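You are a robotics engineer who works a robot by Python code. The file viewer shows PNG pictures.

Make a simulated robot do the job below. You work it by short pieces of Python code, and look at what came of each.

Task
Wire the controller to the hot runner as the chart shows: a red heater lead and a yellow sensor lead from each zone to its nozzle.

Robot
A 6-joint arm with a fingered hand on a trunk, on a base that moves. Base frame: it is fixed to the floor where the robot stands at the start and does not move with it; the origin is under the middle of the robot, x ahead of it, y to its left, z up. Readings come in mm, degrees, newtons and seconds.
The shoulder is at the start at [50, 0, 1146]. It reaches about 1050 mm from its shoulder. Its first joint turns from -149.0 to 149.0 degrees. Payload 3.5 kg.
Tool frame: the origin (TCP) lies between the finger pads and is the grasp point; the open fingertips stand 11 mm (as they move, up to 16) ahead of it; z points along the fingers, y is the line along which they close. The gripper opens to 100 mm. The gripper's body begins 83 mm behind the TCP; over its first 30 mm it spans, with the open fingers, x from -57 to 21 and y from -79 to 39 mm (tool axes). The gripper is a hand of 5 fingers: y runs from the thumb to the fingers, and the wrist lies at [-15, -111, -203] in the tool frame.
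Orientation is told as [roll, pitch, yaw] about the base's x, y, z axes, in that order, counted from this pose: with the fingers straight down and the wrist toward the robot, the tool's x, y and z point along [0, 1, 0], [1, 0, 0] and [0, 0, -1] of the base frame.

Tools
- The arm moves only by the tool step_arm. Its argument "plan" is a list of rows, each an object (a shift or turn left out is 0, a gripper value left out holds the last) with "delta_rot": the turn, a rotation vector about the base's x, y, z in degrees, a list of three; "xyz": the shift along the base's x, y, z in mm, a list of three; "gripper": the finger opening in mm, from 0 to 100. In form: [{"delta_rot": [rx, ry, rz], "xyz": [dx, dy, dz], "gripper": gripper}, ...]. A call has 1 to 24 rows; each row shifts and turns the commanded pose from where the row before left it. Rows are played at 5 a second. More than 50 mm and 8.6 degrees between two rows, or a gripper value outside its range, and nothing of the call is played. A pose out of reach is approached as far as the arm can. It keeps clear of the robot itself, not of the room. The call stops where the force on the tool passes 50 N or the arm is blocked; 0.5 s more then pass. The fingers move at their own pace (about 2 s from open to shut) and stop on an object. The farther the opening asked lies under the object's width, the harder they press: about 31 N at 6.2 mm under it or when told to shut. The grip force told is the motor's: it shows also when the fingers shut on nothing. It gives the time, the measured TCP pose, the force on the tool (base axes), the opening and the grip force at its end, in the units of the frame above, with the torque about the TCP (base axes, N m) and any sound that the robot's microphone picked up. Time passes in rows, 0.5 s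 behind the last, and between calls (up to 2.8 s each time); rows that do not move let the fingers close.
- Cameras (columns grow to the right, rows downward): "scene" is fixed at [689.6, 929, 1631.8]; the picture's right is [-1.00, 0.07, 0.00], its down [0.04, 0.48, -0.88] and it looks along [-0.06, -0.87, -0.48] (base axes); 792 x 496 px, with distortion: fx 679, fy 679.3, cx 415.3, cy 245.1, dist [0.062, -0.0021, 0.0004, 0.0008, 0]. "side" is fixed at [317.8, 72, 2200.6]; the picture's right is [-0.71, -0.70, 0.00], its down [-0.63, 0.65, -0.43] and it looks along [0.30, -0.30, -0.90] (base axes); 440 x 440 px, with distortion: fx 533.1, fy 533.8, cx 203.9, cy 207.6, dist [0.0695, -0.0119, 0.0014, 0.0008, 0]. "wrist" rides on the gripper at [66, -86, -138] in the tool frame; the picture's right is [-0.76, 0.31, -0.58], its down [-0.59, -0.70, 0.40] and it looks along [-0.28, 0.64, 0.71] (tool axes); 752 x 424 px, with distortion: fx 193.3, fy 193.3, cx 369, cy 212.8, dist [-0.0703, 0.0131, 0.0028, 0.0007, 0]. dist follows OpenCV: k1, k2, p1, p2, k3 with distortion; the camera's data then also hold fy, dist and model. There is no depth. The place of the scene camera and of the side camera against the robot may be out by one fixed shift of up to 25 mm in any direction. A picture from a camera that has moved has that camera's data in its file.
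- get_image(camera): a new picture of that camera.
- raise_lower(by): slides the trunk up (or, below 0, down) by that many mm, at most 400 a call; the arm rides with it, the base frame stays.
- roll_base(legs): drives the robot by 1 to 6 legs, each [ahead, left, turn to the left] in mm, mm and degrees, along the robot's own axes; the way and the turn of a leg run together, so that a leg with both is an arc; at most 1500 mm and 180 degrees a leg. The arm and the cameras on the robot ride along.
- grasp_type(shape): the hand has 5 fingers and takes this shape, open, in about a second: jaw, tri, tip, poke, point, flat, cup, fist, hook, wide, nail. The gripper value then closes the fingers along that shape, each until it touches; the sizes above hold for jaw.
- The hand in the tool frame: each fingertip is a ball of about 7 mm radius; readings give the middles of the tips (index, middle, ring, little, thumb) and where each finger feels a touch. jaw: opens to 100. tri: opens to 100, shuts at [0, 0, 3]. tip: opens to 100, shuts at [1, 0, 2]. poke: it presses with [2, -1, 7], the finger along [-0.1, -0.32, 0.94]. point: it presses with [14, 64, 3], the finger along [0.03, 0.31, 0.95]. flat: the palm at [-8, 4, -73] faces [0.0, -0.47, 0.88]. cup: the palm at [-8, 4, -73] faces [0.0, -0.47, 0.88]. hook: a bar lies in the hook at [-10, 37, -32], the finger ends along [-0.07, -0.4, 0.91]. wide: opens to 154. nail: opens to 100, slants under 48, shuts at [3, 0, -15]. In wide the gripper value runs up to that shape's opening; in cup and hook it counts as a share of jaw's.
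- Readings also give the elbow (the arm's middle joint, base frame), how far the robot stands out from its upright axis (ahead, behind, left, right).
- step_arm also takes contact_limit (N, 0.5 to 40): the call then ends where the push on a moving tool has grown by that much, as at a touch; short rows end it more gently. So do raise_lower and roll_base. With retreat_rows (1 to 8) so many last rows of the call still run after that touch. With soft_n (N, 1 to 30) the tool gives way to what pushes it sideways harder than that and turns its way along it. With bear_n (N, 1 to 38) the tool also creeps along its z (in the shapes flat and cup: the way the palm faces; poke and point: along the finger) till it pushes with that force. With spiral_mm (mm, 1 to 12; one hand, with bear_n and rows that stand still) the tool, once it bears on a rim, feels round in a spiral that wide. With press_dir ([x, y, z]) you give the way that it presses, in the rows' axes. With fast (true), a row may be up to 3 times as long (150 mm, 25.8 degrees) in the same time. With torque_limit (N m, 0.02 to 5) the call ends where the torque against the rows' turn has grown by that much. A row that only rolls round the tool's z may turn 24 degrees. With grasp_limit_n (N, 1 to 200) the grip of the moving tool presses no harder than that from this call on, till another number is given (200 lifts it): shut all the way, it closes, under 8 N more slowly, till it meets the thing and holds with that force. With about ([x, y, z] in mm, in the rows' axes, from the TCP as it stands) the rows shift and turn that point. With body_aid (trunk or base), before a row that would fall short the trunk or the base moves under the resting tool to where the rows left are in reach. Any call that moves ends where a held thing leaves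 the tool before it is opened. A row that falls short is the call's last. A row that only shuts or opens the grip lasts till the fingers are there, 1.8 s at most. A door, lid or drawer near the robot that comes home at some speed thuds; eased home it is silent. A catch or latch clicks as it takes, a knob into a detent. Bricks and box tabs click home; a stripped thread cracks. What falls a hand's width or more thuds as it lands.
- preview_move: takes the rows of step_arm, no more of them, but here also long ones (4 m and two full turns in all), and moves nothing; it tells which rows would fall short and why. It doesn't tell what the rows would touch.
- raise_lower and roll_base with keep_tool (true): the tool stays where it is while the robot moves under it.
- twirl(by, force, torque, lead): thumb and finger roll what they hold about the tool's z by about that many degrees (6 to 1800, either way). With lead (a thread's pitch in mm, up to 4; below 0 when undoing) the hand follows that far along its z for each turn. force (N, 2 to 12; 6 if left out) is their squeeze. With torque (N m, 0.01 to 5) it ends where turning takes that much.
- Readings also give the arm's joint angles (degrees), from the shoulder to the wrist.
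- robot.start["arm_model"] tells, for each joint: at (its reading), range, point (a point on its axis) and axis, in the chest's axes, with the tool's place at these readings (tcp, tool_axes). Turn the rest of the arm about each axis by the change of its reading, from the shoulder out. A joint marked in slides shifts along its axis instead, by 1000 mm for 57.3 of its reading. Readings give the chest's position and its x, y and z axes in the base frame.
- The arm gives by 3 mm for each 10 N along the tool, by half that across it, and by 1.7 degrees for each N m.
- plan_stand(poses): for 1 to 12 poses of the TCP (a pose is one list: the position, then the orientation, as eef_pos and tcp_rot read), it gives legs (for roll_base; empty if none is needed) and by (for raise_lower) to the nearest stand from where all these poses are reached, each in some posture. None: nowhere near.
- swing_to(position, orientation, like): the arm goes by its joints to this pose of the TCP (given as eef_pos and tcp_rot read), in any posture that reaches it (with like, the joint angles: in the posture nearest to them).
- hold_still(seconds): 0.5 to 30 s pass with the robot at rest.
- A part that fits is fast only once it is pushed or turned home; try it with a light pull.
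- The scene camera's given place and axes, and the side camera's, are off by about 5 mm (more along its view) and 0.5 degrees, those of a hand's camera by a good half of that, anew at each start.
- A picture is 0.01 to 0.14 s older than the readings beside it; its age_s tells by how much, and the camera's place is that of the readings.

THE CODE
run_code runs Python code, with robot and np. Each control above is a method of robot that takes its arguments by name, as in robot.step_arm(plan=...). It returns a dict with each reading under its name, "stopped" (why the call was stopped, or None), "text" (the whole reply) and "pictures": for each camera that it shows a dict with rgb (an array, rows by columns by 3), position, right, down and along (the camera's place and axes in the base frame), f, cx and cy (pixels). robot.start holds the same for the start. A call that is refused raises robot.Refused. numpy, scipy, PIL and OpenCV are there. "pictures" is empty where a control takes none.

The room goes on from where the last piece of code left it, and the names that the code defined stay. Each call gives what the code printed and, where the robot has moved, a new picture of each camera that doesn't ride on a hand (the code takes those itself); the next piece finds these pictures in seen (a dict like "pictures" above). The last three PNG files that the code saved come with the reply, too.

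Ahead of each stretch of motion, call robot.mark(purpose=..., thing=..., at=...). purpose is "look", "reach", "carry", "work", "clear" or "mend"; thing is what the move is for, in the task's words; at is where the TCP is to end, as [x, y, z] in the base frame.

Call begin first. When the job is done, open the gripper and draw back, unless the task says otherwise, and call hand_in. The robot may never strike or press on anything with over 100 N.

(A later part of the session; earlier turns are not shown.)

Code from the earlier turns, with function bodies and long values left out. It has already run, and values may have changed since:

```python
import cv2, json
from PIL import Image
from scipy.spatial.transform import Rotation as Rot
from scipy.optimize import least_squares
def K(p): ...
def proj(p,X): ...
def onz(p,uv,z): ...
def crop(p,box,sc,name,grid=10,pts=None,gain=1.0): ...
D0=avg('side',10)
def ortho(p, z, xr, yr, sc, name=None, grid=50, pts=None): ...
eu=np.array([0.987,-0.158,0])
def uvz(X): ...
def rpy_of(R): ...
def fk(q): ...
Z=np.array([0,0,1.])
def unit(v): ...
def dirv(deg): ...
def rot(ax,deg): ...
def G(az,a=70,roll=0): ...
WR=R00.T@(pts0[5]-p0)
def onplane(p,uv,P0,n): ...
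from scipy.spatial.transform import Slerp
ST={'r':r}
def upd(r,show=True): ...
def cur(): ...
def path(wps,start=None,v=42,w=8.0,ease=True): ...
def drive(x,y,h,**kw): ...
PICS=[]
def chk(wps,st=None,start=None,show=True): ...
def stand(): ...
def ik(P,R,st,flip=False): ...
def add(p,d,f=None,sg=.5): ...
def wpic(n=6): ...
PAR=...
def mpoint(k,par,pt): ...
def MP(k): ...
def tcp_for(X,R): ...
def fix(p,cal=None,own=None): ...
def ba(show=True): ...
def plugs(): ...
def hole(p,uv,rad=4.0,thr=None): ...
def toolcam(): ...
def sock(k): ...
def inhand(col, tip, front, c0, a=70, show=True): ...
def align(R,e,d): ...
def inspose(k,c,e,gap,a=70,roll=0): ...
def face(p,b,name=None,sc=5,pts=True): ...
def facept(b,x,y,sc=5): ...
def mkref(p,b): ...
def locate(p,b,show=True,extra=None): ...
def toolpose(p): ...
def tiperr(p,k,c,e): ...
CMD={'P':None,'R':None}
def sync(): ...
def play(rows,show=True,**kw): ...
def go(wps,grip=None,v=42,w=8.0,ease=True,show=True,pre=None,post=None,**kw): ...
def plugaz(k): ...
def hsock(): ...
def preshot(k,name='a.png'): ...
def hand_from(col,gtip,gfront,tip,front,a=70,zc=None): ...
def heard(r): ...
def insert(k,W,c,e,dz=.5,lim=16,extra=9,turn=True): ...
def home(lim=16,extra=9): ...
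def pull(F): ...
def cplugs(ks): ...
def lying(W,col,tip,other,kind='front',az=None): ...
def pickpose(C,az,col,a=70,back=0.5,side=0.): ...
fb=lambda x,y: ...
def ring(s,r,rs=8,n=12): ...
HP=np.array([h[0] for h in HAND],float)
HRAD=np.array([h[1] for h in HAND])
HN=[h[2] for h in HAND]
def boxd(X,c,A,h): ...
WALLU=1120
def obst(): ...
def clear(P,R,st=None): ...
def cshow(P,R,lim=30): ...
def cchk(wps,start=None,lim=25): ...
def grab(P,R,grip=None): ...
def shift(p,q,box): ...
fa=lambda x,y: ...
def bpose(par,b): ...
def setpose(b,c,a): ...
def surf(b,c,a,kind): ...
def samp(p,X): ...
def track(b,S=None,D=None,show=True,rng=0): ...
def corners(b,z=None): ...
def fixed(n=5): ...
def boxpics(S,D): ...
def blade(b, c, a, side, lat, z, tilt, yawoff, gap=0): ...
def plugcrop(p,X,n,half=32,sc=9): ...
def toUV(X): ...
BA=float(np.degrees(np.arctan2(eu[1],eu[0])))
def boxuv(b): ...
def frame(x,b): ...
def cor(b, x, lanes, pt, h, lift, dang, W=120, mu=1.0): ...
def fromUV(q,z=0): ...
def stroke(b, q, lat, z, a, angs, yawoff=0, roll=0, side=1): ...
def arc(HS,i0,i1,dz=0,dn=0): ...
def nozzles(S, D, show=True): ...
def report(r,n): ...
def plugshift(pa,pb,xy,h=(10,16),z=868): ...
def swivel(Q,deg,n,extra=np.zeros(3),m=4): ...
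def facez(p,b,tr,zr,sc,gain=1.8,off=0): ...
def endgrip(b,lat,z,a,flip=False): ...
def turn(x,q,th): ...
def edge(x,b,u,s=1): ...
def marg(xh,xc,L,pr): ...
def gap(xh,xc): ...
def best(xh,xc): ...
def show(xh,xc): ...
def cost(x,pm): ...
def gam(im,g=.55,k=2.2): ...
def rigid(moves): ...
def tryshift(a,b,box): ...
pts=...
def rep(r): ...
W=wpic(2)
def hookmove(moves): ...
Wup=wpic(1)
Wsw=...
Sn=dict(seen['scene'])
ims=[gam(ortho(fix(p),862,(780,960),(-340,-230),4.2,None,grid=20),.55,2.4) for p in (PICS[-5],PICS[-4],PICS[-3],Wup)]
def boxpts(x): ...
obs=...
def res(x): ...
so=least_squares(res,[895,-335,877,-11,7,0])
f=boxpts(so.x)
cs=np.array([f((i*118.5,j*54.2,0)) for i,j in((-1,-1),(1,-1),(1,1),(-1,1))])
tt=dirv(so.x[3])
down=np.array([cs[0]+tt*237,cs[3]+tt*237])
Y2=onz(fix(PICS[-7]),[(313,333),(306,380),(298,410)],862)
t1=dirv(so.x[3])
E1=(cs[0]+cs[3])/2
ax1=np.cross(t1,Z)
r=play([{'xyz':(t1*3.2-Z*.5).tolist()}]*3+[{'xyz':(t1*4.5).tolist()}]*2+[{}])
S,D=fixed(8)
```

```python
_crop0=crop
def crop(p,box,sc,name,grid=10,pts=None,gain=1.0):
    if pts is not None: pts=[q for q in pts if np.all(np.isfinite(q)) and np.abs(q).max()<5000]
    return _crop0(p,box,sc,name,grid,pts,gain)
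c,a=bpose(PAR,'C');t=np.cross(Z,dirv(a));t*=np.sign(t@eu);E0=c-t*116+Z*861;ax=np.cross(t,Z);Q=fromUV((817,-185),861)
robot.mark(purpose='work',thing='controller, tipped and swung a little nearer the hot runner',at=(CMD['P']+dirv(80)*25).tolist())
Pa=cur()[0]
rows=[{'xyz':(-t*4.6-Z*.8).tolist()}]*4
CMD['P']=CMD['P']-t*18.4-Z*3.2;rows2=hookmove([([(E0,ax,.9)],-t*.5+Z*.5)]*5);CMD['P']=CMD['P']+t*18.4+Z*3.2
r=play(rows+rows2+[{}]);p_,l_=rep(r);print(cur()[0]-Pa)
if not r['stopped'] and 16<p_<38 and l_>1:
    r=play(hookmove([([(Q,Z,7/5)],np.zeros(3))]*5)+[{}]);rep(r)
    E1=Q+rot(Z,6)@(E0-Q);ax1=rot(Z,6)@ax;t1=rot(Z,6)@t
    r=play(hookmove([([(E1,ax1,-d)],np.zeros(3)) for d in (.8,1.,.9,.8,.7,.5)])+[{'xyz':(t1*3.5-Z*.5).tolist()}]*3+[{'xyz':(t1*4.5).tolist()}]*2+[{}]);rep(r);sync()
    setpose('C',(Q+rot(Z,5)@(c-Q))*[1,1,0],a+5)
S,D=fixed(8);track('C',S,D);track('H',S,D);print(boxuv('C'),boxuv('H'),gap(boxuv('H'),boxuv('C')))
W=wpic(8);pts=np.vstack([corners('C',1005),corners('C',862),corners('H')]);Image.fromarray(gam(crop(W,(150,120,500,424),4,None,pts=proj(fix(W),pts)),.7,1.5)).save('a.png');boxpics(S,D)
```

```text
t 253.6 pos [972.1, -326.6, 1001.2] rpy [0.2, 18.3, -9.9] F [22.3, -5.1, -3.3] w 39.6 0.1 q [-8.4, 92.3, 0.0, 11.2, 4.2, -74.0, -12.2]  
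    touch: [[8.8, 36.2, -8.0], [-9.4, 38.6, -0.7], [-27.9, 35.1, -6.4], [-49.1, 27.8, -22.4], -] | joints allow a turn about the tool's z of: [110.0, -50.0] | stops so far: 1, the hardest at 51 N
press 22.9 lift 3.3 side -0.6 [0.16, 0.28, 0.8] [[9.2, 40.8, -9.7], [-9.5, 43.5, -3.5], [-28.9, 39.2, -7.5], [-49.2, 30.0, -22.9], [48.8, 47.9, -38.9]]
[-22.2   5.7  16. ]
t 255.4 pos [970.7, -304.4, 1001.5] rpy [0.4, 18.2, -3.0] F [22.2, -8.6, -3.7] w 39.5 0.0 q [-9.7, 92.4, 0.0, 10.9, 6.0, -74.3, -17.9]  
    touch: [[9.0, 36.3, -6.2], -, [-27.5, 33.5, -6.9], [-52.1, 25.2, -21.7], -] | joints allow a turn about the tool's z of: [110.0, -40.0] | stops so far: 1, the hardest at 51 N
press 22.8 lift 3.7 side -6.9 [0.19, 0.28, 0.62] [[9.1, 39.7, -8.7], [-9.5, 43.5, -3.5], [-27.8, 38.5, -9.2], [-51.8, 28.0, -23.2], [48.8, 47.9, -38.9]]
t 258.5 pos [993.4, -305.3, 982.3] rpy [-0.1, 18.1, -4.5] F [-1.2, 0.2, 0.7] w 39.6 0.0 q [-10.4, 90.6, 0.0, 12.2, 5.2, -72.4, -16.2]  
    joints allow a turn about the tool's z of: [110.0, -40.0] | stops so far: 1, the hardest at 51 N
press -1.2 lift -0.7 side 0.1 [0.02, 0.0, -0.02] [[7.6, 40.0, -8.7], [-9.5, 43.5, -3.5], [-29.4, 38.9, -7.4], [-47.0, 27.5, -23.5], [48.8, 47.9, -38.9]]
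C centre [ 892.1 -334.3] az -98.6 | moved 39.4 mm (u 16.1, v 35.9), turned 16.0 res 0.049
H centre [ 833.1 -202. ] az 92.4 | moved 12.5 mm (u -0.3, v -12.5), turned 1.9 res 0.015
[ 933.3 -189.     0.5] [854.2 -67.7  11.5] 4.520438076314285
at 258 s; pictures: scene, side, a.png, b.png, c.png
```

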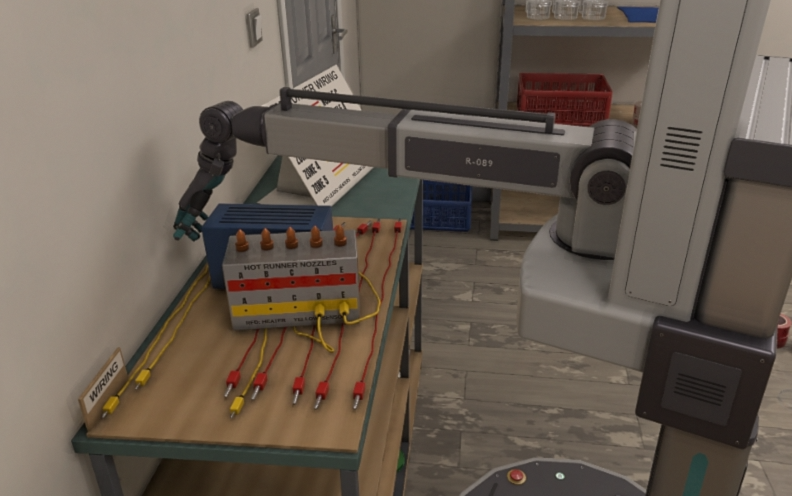

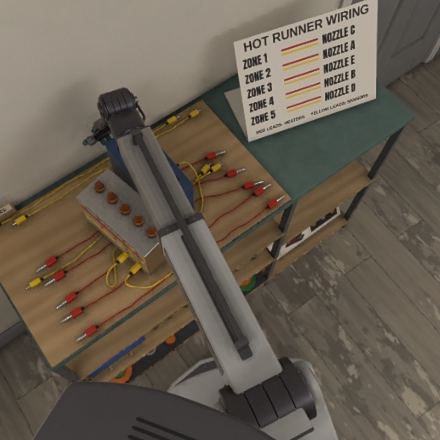

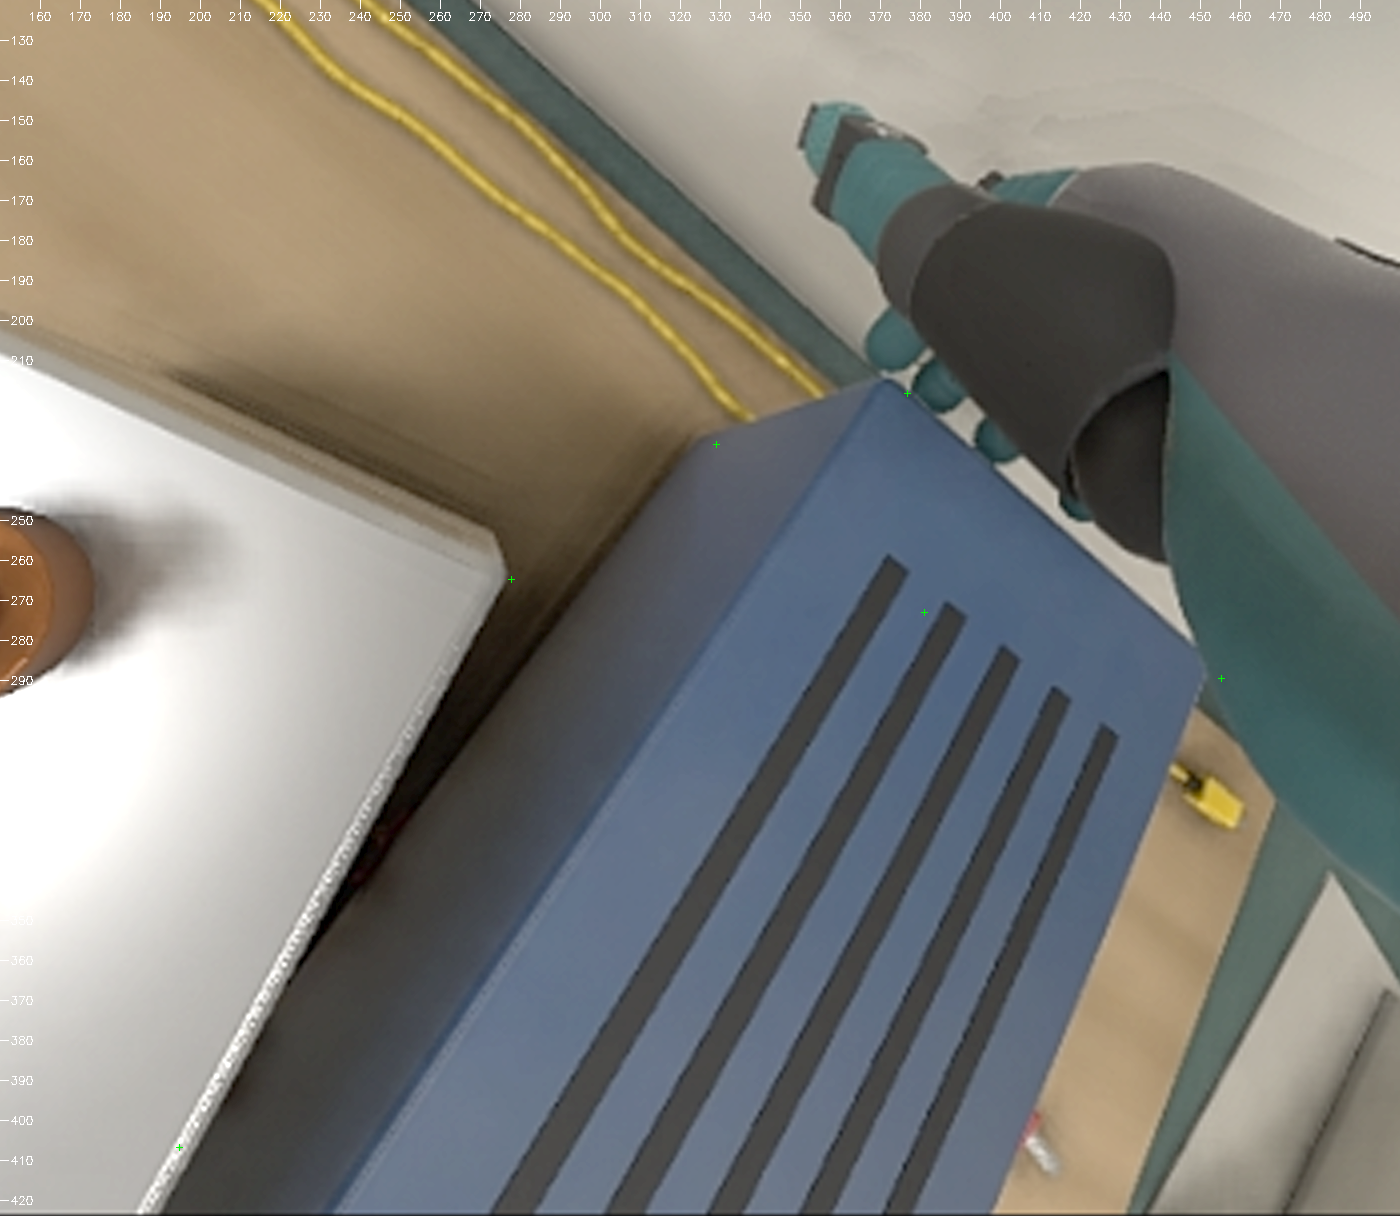

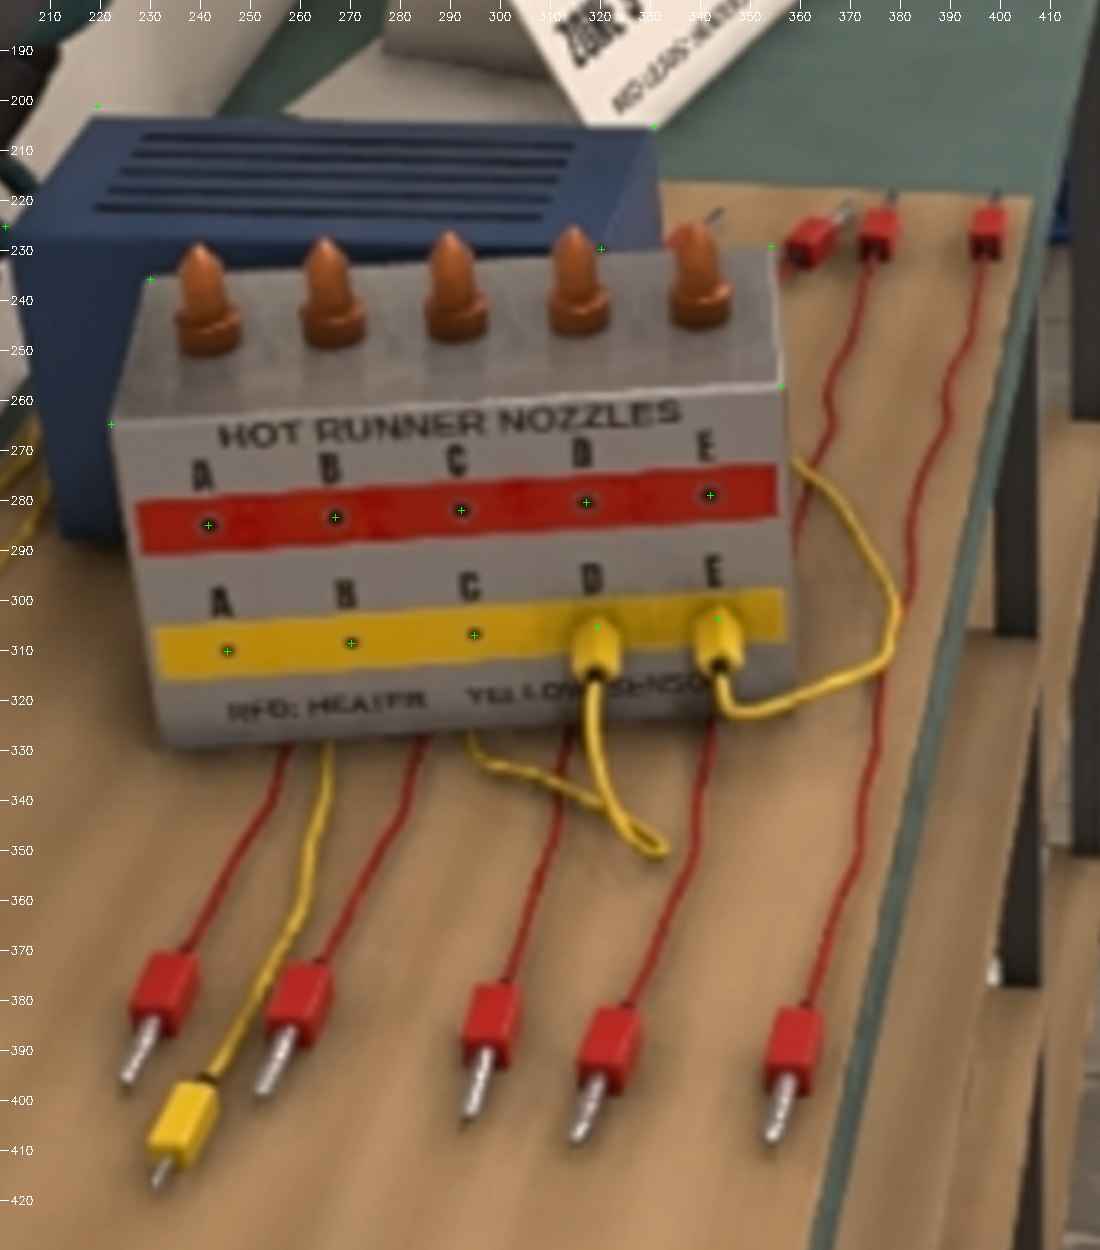

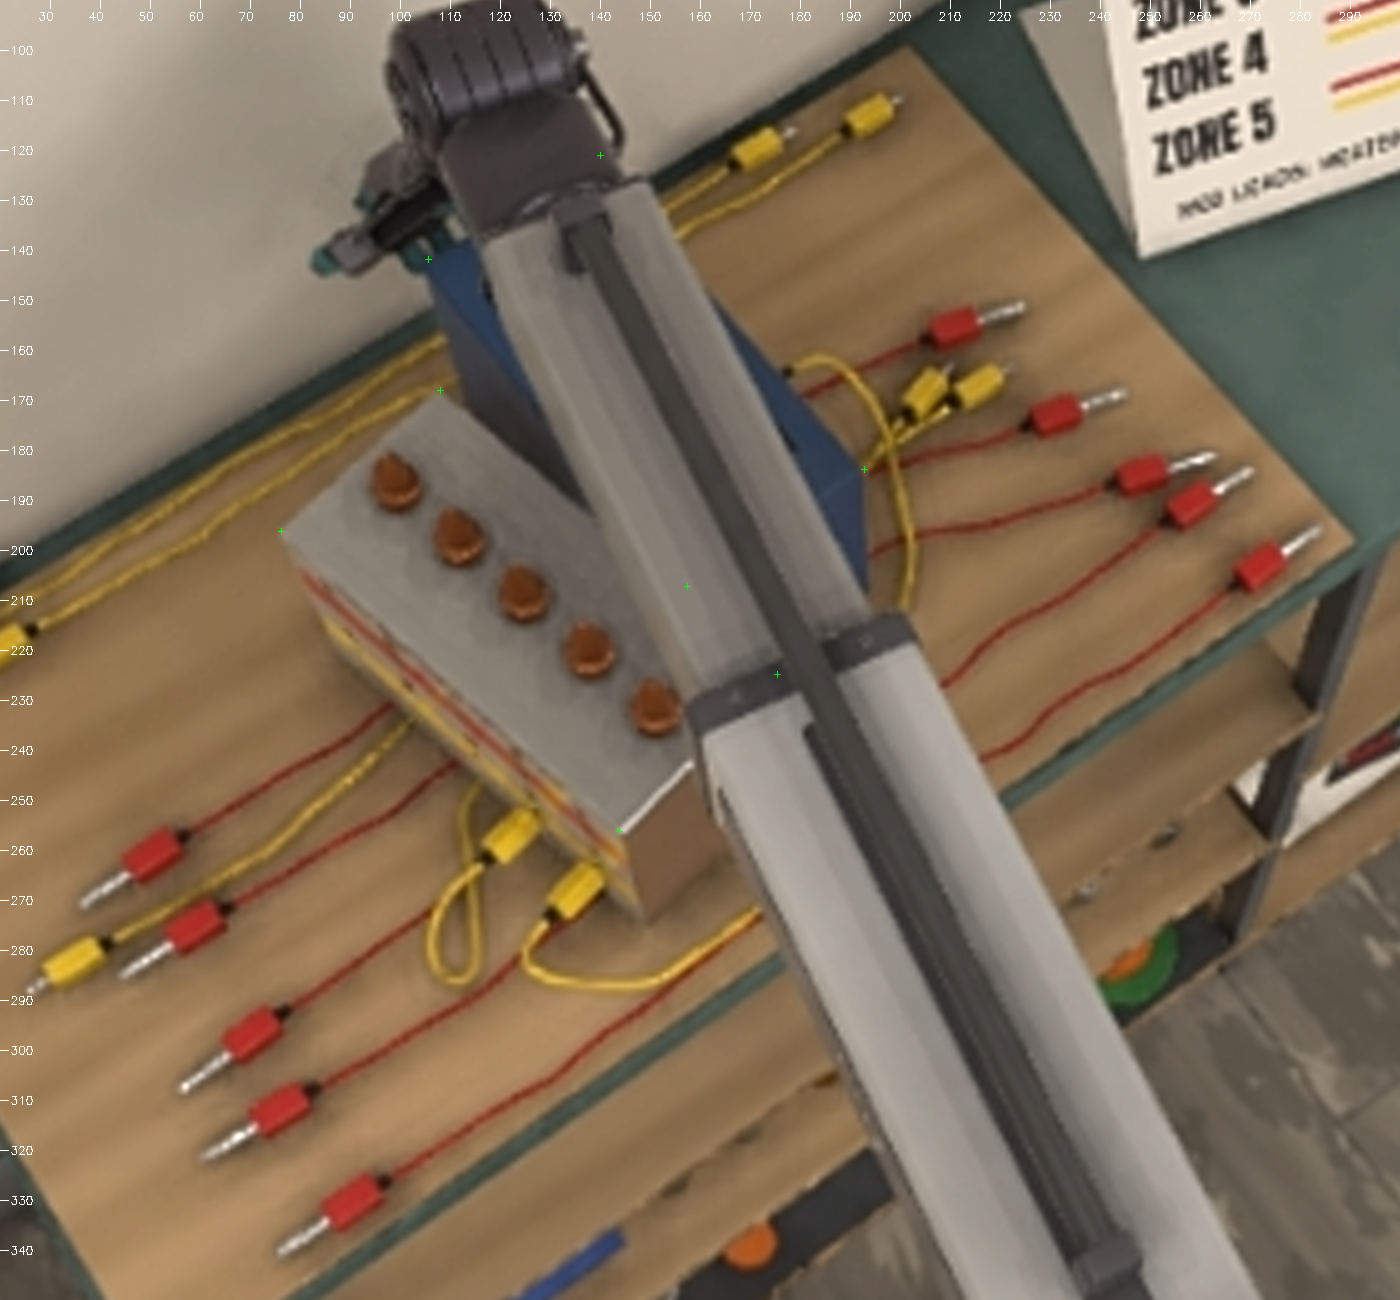

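```python
import inspect
names=['wpic','fixed','fix','proj','projf','ray','onz','tri','crop','gam','ortho','face','facez','locate','toolpose','toolcam','tiperr','shift','tryshift','lying','G','dirv','rot','cur','stand','ik','chk','cchk','cshow','clear','path','sync','play','go','drive','upd','pickpose','grab','inspose','preshot','hand_from','inhand','insert','home','pull','heard','MP','sock','setpose','bpose','corners','boxpics','hsock','gap','track','boxuv']
S,D=fixed(5);W=wpic(4)
Image.fromarray(cv2.resize(S['rgb'],None,fx=1.8,fy=1.8,interpolation=cv2.INTER_CUBIC)).save('a.png')
crop(D,(60,60,330,330),5,'b.png',gain=1.4)
Image.fromarray(cv2.resize(W['rgb'],None,fx=1.9,fy=1.9,interpolation=cv2.INTER_CUBIC)).save('c.png')
print(cur(),stand()); print(HN,HP,HRAD,WR)
```

```text
(array([ 993.4, -305.3,  982.3]), array([[ 0.1,  0.9, -0.3],
       [ 1. , -0.1,  0. ],
       [-0. , -0.3, -1. ]])) (254.6, -59.2, -30.04692149448845, 1203.1)
['kn', 'kn', 'kn', 'kn', 'palm', 'palm', 'palm', 'heel', 'heel', 'thumb', 'thumb', 'thumb', 'thumb', 'pip', 'pip', 'pip', 'pip', 'curl', 'curl', 'curl', 'cam', 'cam', 'j6', 'wrist', 'wrist', 'wrist', 'wrist', 'wrist', 'wrist', 'wrist', 'wrist', 'wrist', 'wrist', 'wrist', 'wrist', 'wrist', 'wrist', 'wrist', 'wrist', 'wrist', 'wrist', 'wrist', 'wrist', 'wrist', 'wrist', 'wrist', 'wrist', 'wrist', 'wrist', 'wrist', 'wrist', 'wrist', 'wrist', 'wrist', 'wrist', 'wrist', 'wrist', 'wrist', 'wrist', 'wrist', 'wrist', 'wrist', 'wrist', 'wrist', 'wrist', 'wrist', 'wrist', 'wrist', 'wrist', 'wrist', 'wrist'] [[  13.    28.   -66. ]
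 [  -7.    28.   -70. ]
 [ -27.    26.   -70. ]
 [ -47.    22.   -72. ]
 [   6.    -5.   -92. ]
 [ -41.    -5.   -92. ]
 [ -18.    -5.   -92. ]
 [   0.   -35.  -112. ]
 [ -34.   -35.  -112. ]
 [   6.   -35.   -80. ]
 [   4.   -35.   -60. ]
 [   3.   -34.   -42. ]
 [   1.   -30.   -15. ]
 [   7.    30.   -30. ]
 [  -8.    30.   -28. ]
 [ -26.    28.   -32. ]
 [ -44.    24.   -42. ]
 [  -9.   -11.   -32. ]
 [ -23.   -17.   -41. ]
 [ -33.   -17.   -49. ]
 [  69.   -93.  -146. ]
 [  40.   -90.  -152. ]
 [ -15.  -111.  -203. ]
 [  12.   -54.2 -127. ]
 [   8.4  -43.4 -135.1]
 [  -1.5  -35.5 -141. ]
 [ -15.   -32.6 -143.2]
 [ -28.5  -35.5 -141. ]
 [ -38.4  -43.4 -135.1]
 [ -42.   -54.2 -127. ]
 [ -38.4  -65.  -118.9]
 [ -28.5  -72.9 -113. ]
 [ -15.   -75.8 -110.8]
 [  -1.5  -72.9 -113. ]
 [   8.4  -65.  -118.9]
 [  13.   -64.4 -140.6]
 [   9.2  -53.2 -149. ]
 [  -1.   -45.  -155.1]
 [ -15.   -42.  -157.4]
 [ -29.   -45.  -155.1]
 [ -39.2  -53.2 -149. ]
 [ -43.   -64.4 -140.6]
 [ -39.2  -75.6 -132.2]
 [ -29.   -83.8 -126.1]
 [ -15.   -86.8 -123.8]
 [  -1.   -83.8 -126.1]
 [   9.2  -75.6 -132.2]
 [  15.   -75.2 -155. ]
 [  11.   -63.2 -164. ]
 [   0.   -54.4 -170.6]
 [ -15.   -51.2 -173. ]
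 [ -30.   -54.4 -170.6]
 [ -41.   -63.2 -164. ]
 [ -45.   -75.2 -155. ]
 [ -41.   -87.2 -146. ]
 [ -30.   -96.  -139.4]
 [ -15.   -99.2 -137. ]
 [   0.   -96.  -139.4]
 [  11.   -87.2 -146. ]
 [  15.   -87.2 -171. ]
 [  11.   -75.2 -180. ]
 [   0.   -66.4 -186.6]
 [ -15.   -63.2 -189. ]
 [ -30.   -66.4 -186.6]
 [ -41.   -75.2 -180. ]
 [ -45.   -87.2 -171. ]
 [ -41.   -99.2 -162. ]
 [ -30.  -108.  -155.4]
 [ -15.  -111.2 -153. ]
 [   0.  -108.  -155.4]
 [  11.   -99.2 -162. ]] [11.  11.  11.  11.  17.  17.  18.  20.  20.  17.  15.  12.  10.   9.   9.   9.   9.   7.5  7.5  7.5 19.  10.  48.   8.   8.   8.   8.   8.   8.
  8.   8.   8.   8.   8.   8.   8.   8.   8.   8.   8.   8.   8.   8.   8.   8.   8.   8.   8.   8.   8.   8.   8.   8.   8.   8.   8.   8.   8.
  8.   8.   8.   8.   8.   8.   8.   8.   8.   8.   8.   8.   8. ] [ -15.  -111.2 -202.9]
at 258 s; pictures: a.png, b.png, c.png
```

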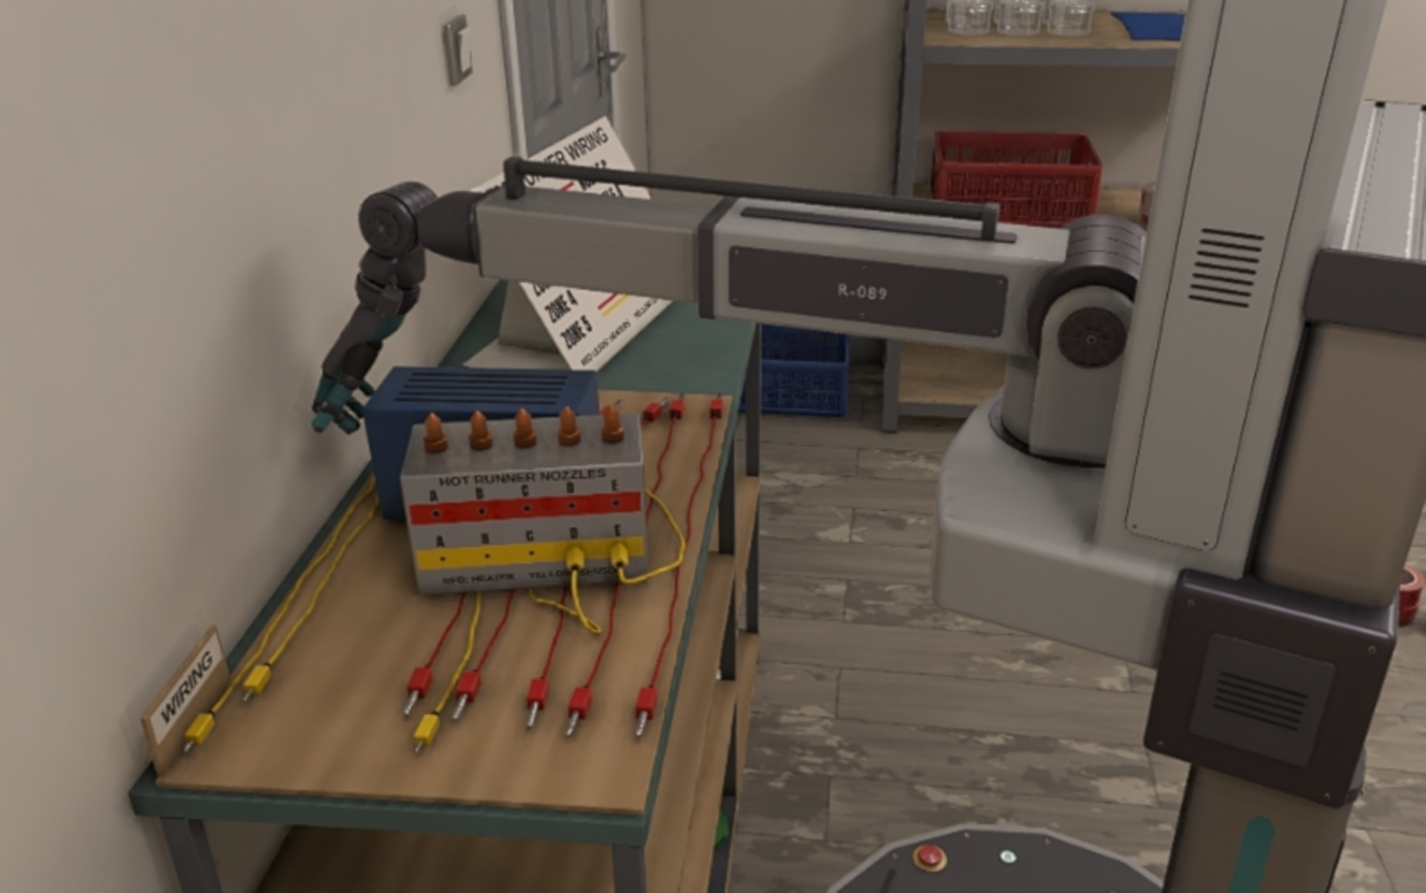

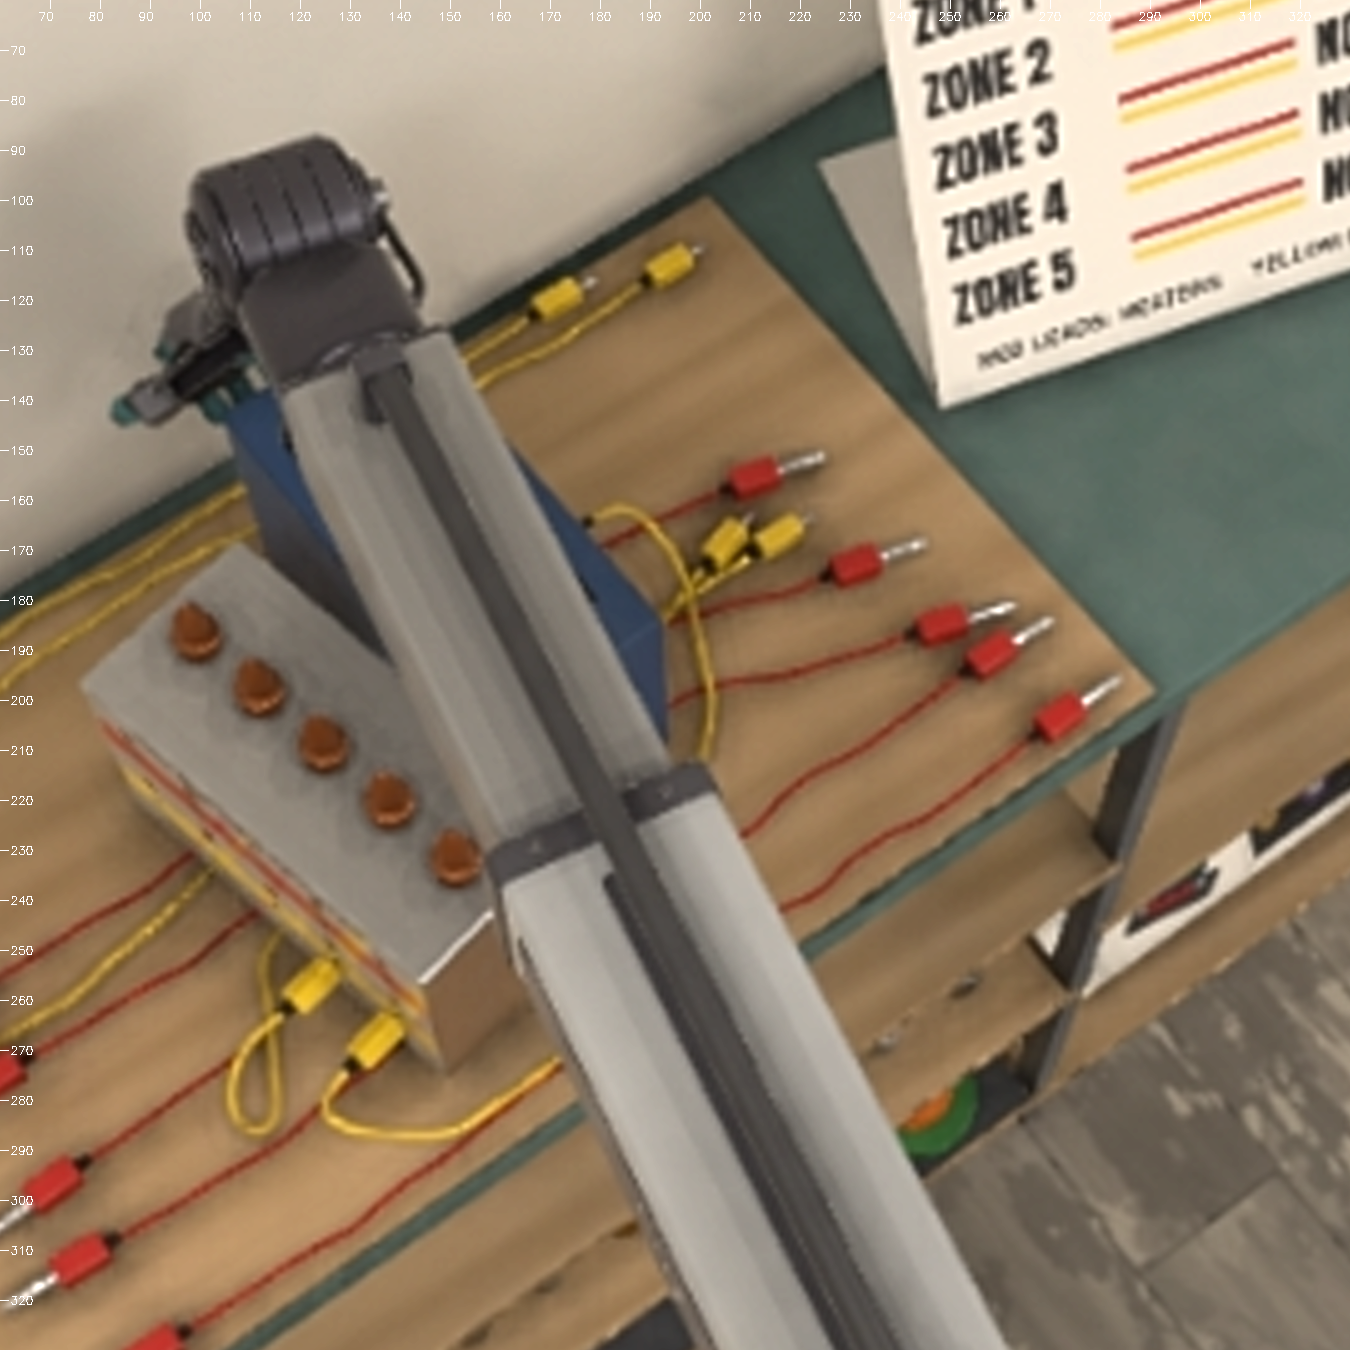

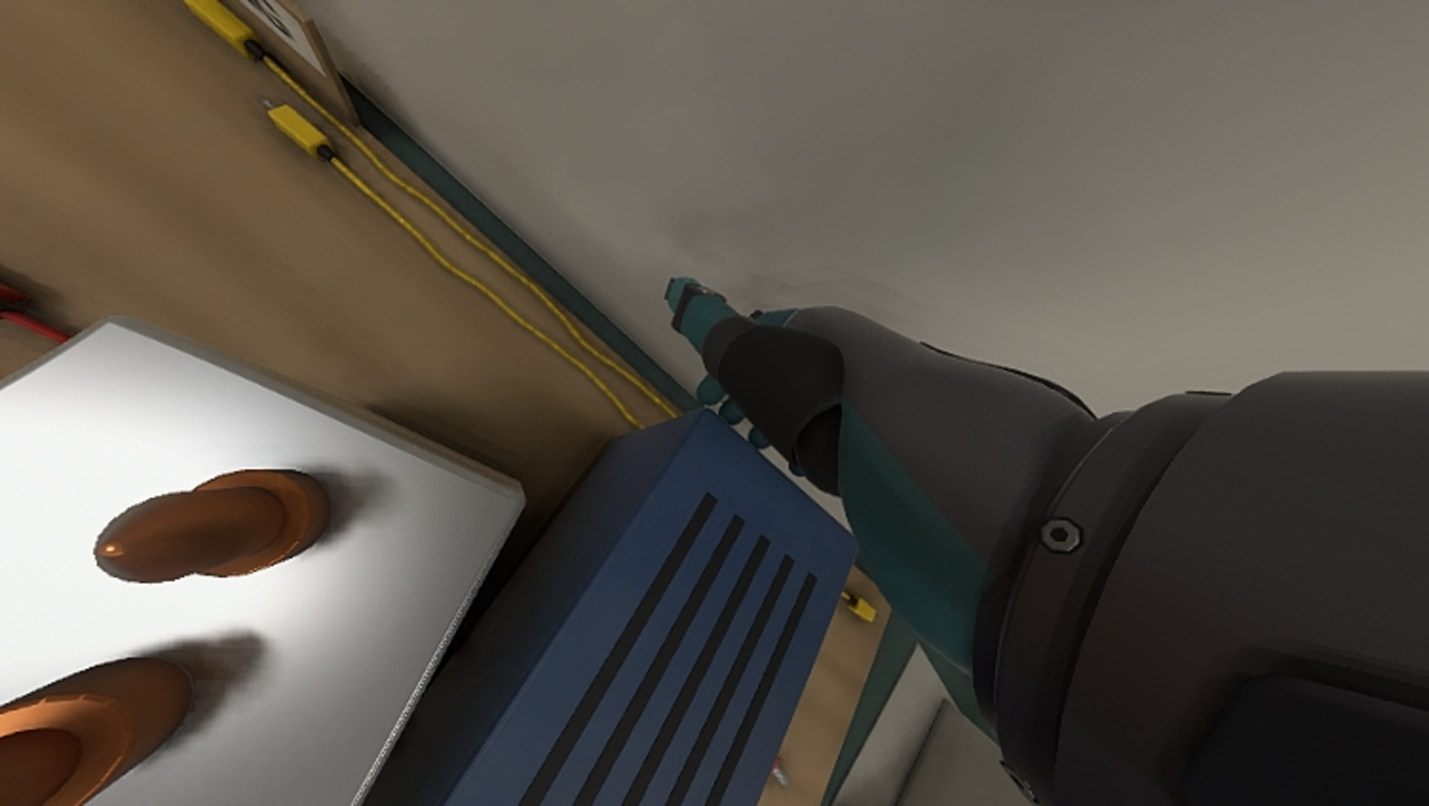

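```python
crop(D,(150,95,215,140),18,'a.png',grid=5,gain=1.3)
crop(D,(170,145,250,205),15,'b.png',grid=5,gain=1.3)
crop(D0,(170,145,250,205),15,'c.png',grid=5,gain=1.3)
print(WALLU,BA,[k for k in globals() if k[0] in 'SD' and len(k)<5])
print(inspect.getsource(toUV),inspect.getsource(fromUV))
```

```text
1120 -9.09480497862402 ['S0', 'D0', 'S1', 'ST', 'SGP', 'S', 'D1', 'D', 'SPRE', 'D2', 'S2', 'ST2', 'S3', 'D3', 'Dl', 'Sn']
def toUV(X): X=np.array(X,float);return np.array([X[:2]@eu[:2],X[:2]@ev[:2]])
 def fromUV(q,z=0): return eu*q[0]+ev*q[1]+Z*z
at 258 s; pictures: a.png, b.png, c.png
```

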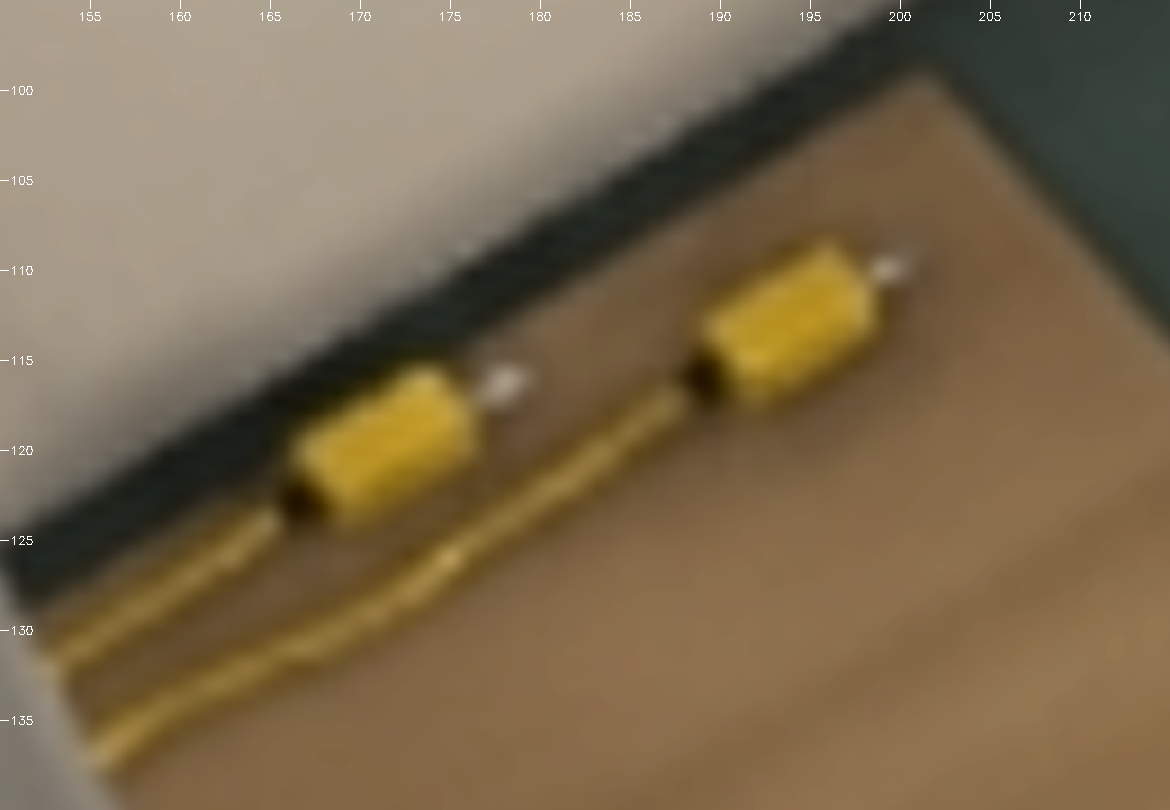

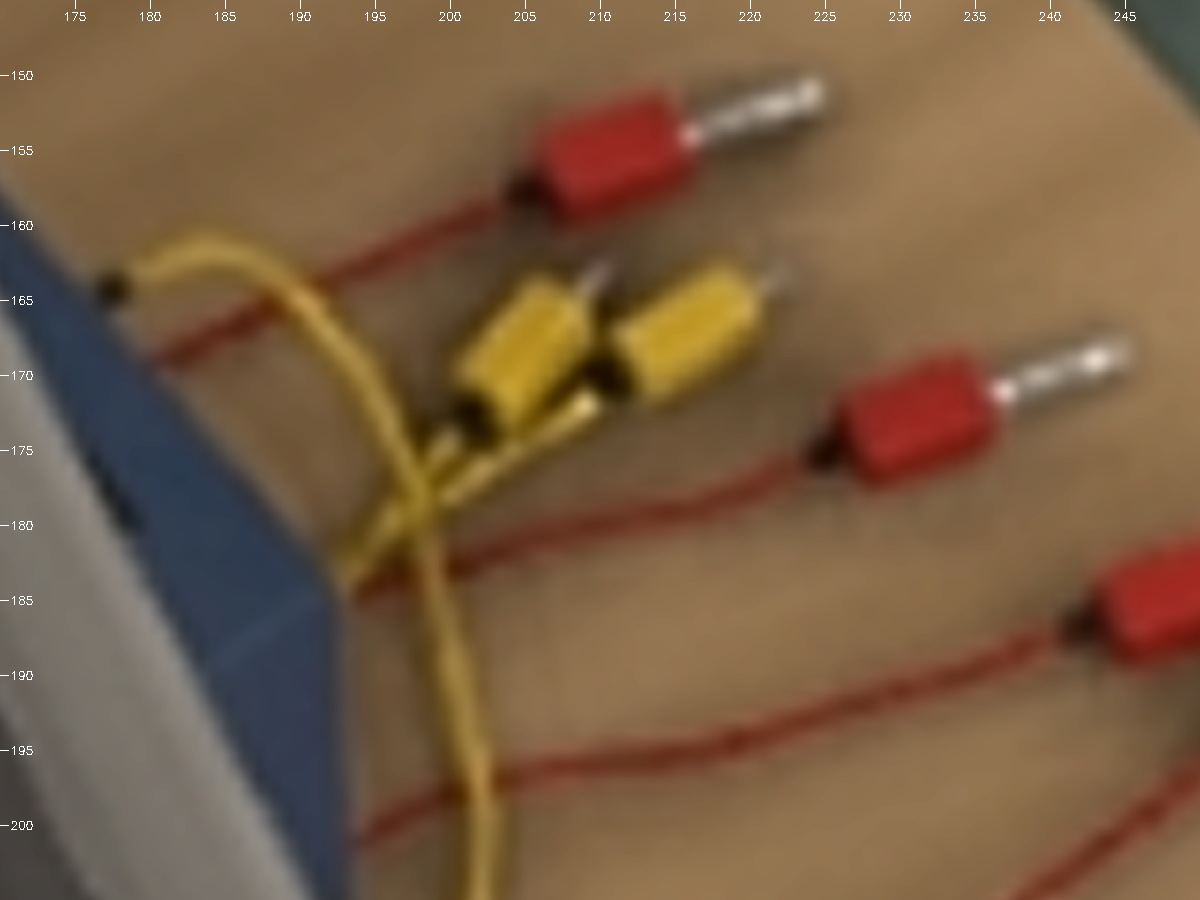

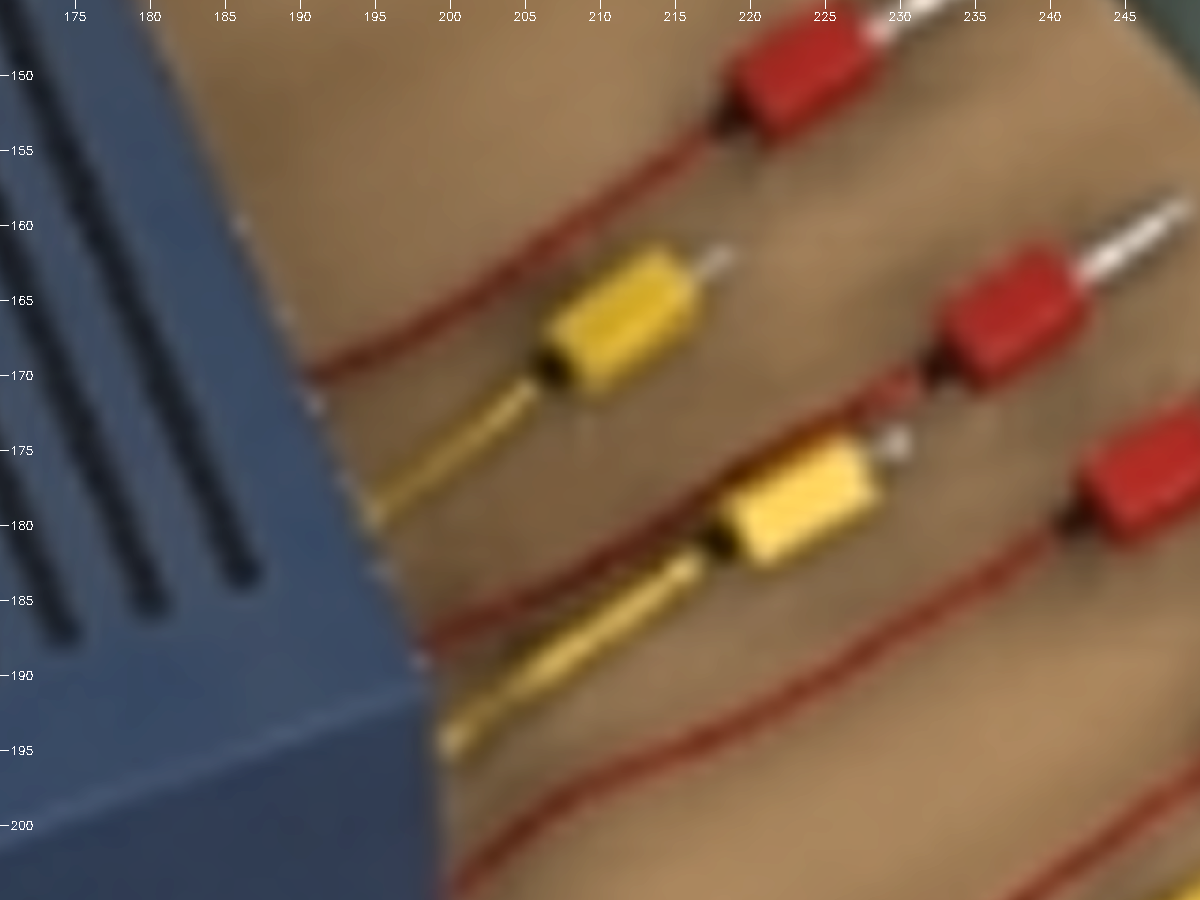

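```python
CY2,aY2=lying(D,'Y',(200.9,108.9),(189.0,115.9),'boot');CY1,aY1=lying(D,'Y',(179.6,115.2),(166.4,123),'boot')
print(toUV(CY2),toUV(CY1))
sync();P0,R0=cur()
Rp=G(aY2+180,90,0)
for roll in (8,-8):
    R=G(aY2+180,90,roll);print(roll,R@WR)
Rp=G(aY2+180,90,-8) if (G(aY2+180,90,-8)@WR)[0]<(G(aY2+180,90,8)@WR)[0] else G(aY2+180,90,8)
wps=[(P0+Z*75-eu*4,R0),(np.array([965,-430,1062.]),None),(np.array([960,-540,1010.]),Rp)]
wps[1]=(wps[1][0],Slerp([0,1],Rot.from_matrix([R0,Rp]))(.5).as_matrix())
cchk(wps,lim=60)
cshow(CY2+Z*6,Rp,80);print(ik(CY2+Z*6,Rp,stand()))
print(ST['r']['fingertips'])
```

```text
plug [ 989.7 -593.   867.5] az -100.1 len 43.8
plug [1019.5 -529.9  867.5] az -99.7 len 47.8
[1070.5 -428.9] [1089.9 -361.9]
8 [-83.2  -0.5 216.4]
-8 [-138.8    9.4  185.4]
rows 10 ok min [-10.7  89.4 671.1   4.8 -77.8 -40. ] max [ 10.3  96.8 692.5  27.  -51.7 -15.4]
clearance {'H': (43, 'thumb', 0), 'C': (-13, 'thumb', 0), 'wall': (31, 'kn', 1)}
{'chart': (46, 'wrist'), 'wall': (14, 'pip'), 'board': (14, 'thumb')}
[ 11.9  79.  757.2  32.8 -43.6 -48.9]
[[7.6, 40.0, -8.7], [-9.5, 43.5, -3.5], [-29.4, 38.9, -7.4], [-47.0, 27.5, -23.5], [48.8, 47.9, -38.9]]
at 258 s; pictures: none, as the robot has not moved
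```

```python
robot.mark(purpose='clear',thing='controller',at=wps[-1][0].tolist())
go(wps,v=38)
r=upd(robot.grasp_type(shape='tip'));sync()
W=wpic(5);S,D=fixed(5)
Image.fromarray(cv2.resize(gam(W['rgb'],.8,1.2) if False else np.clip(W['rgb']*1.3,0,255).astype(np.uint8),None,fx=1.9,fy=1.9,interpolation=cv2.INTER_CUBIC)).save('a.png')
crop(D,(60,60,330,330),5,'b.png',gain=1.4)
track('C',S,D);track('H',S,D)
```

```text
t 260.9 pos [960.9, -542.4, 1009.1] rpy [0.1, -8.1, -9.9] F [0.3, 0.8, -0.2] w 39.8 0.0 q [10.4, 89.3, 0.0, 12.0, 27.5, -51.9, -40.5]  
    joints allow a turn about the tool's z of: [140.0, -70.0] | stops so far: 1, the hardest at 51 N
t 261.8 pos [960.8, -540.5, 1010.7] rpy [0.0, -8.1, -9.9] F [0.4, -0.1, -0.7] w 99.4 0.1 q [10.4, 89.3, 0.0, 11.9, 27.3, -51.9, -40.4]  
    stops so far: 1, the hardest at 51 N
C centre [ 892.1 -333.7] az -97.9 | moved 40.0 mm (u 16.0, v 36.6), turned 16.7 res 0.019
H centre [ 833.2 -201.9] az 92.5 | moved 12.5 mm (u -0.2, v -12.5), turned 2.0 res 0.009
at 262 s; pictures: scene, side, a.png, b.png
```

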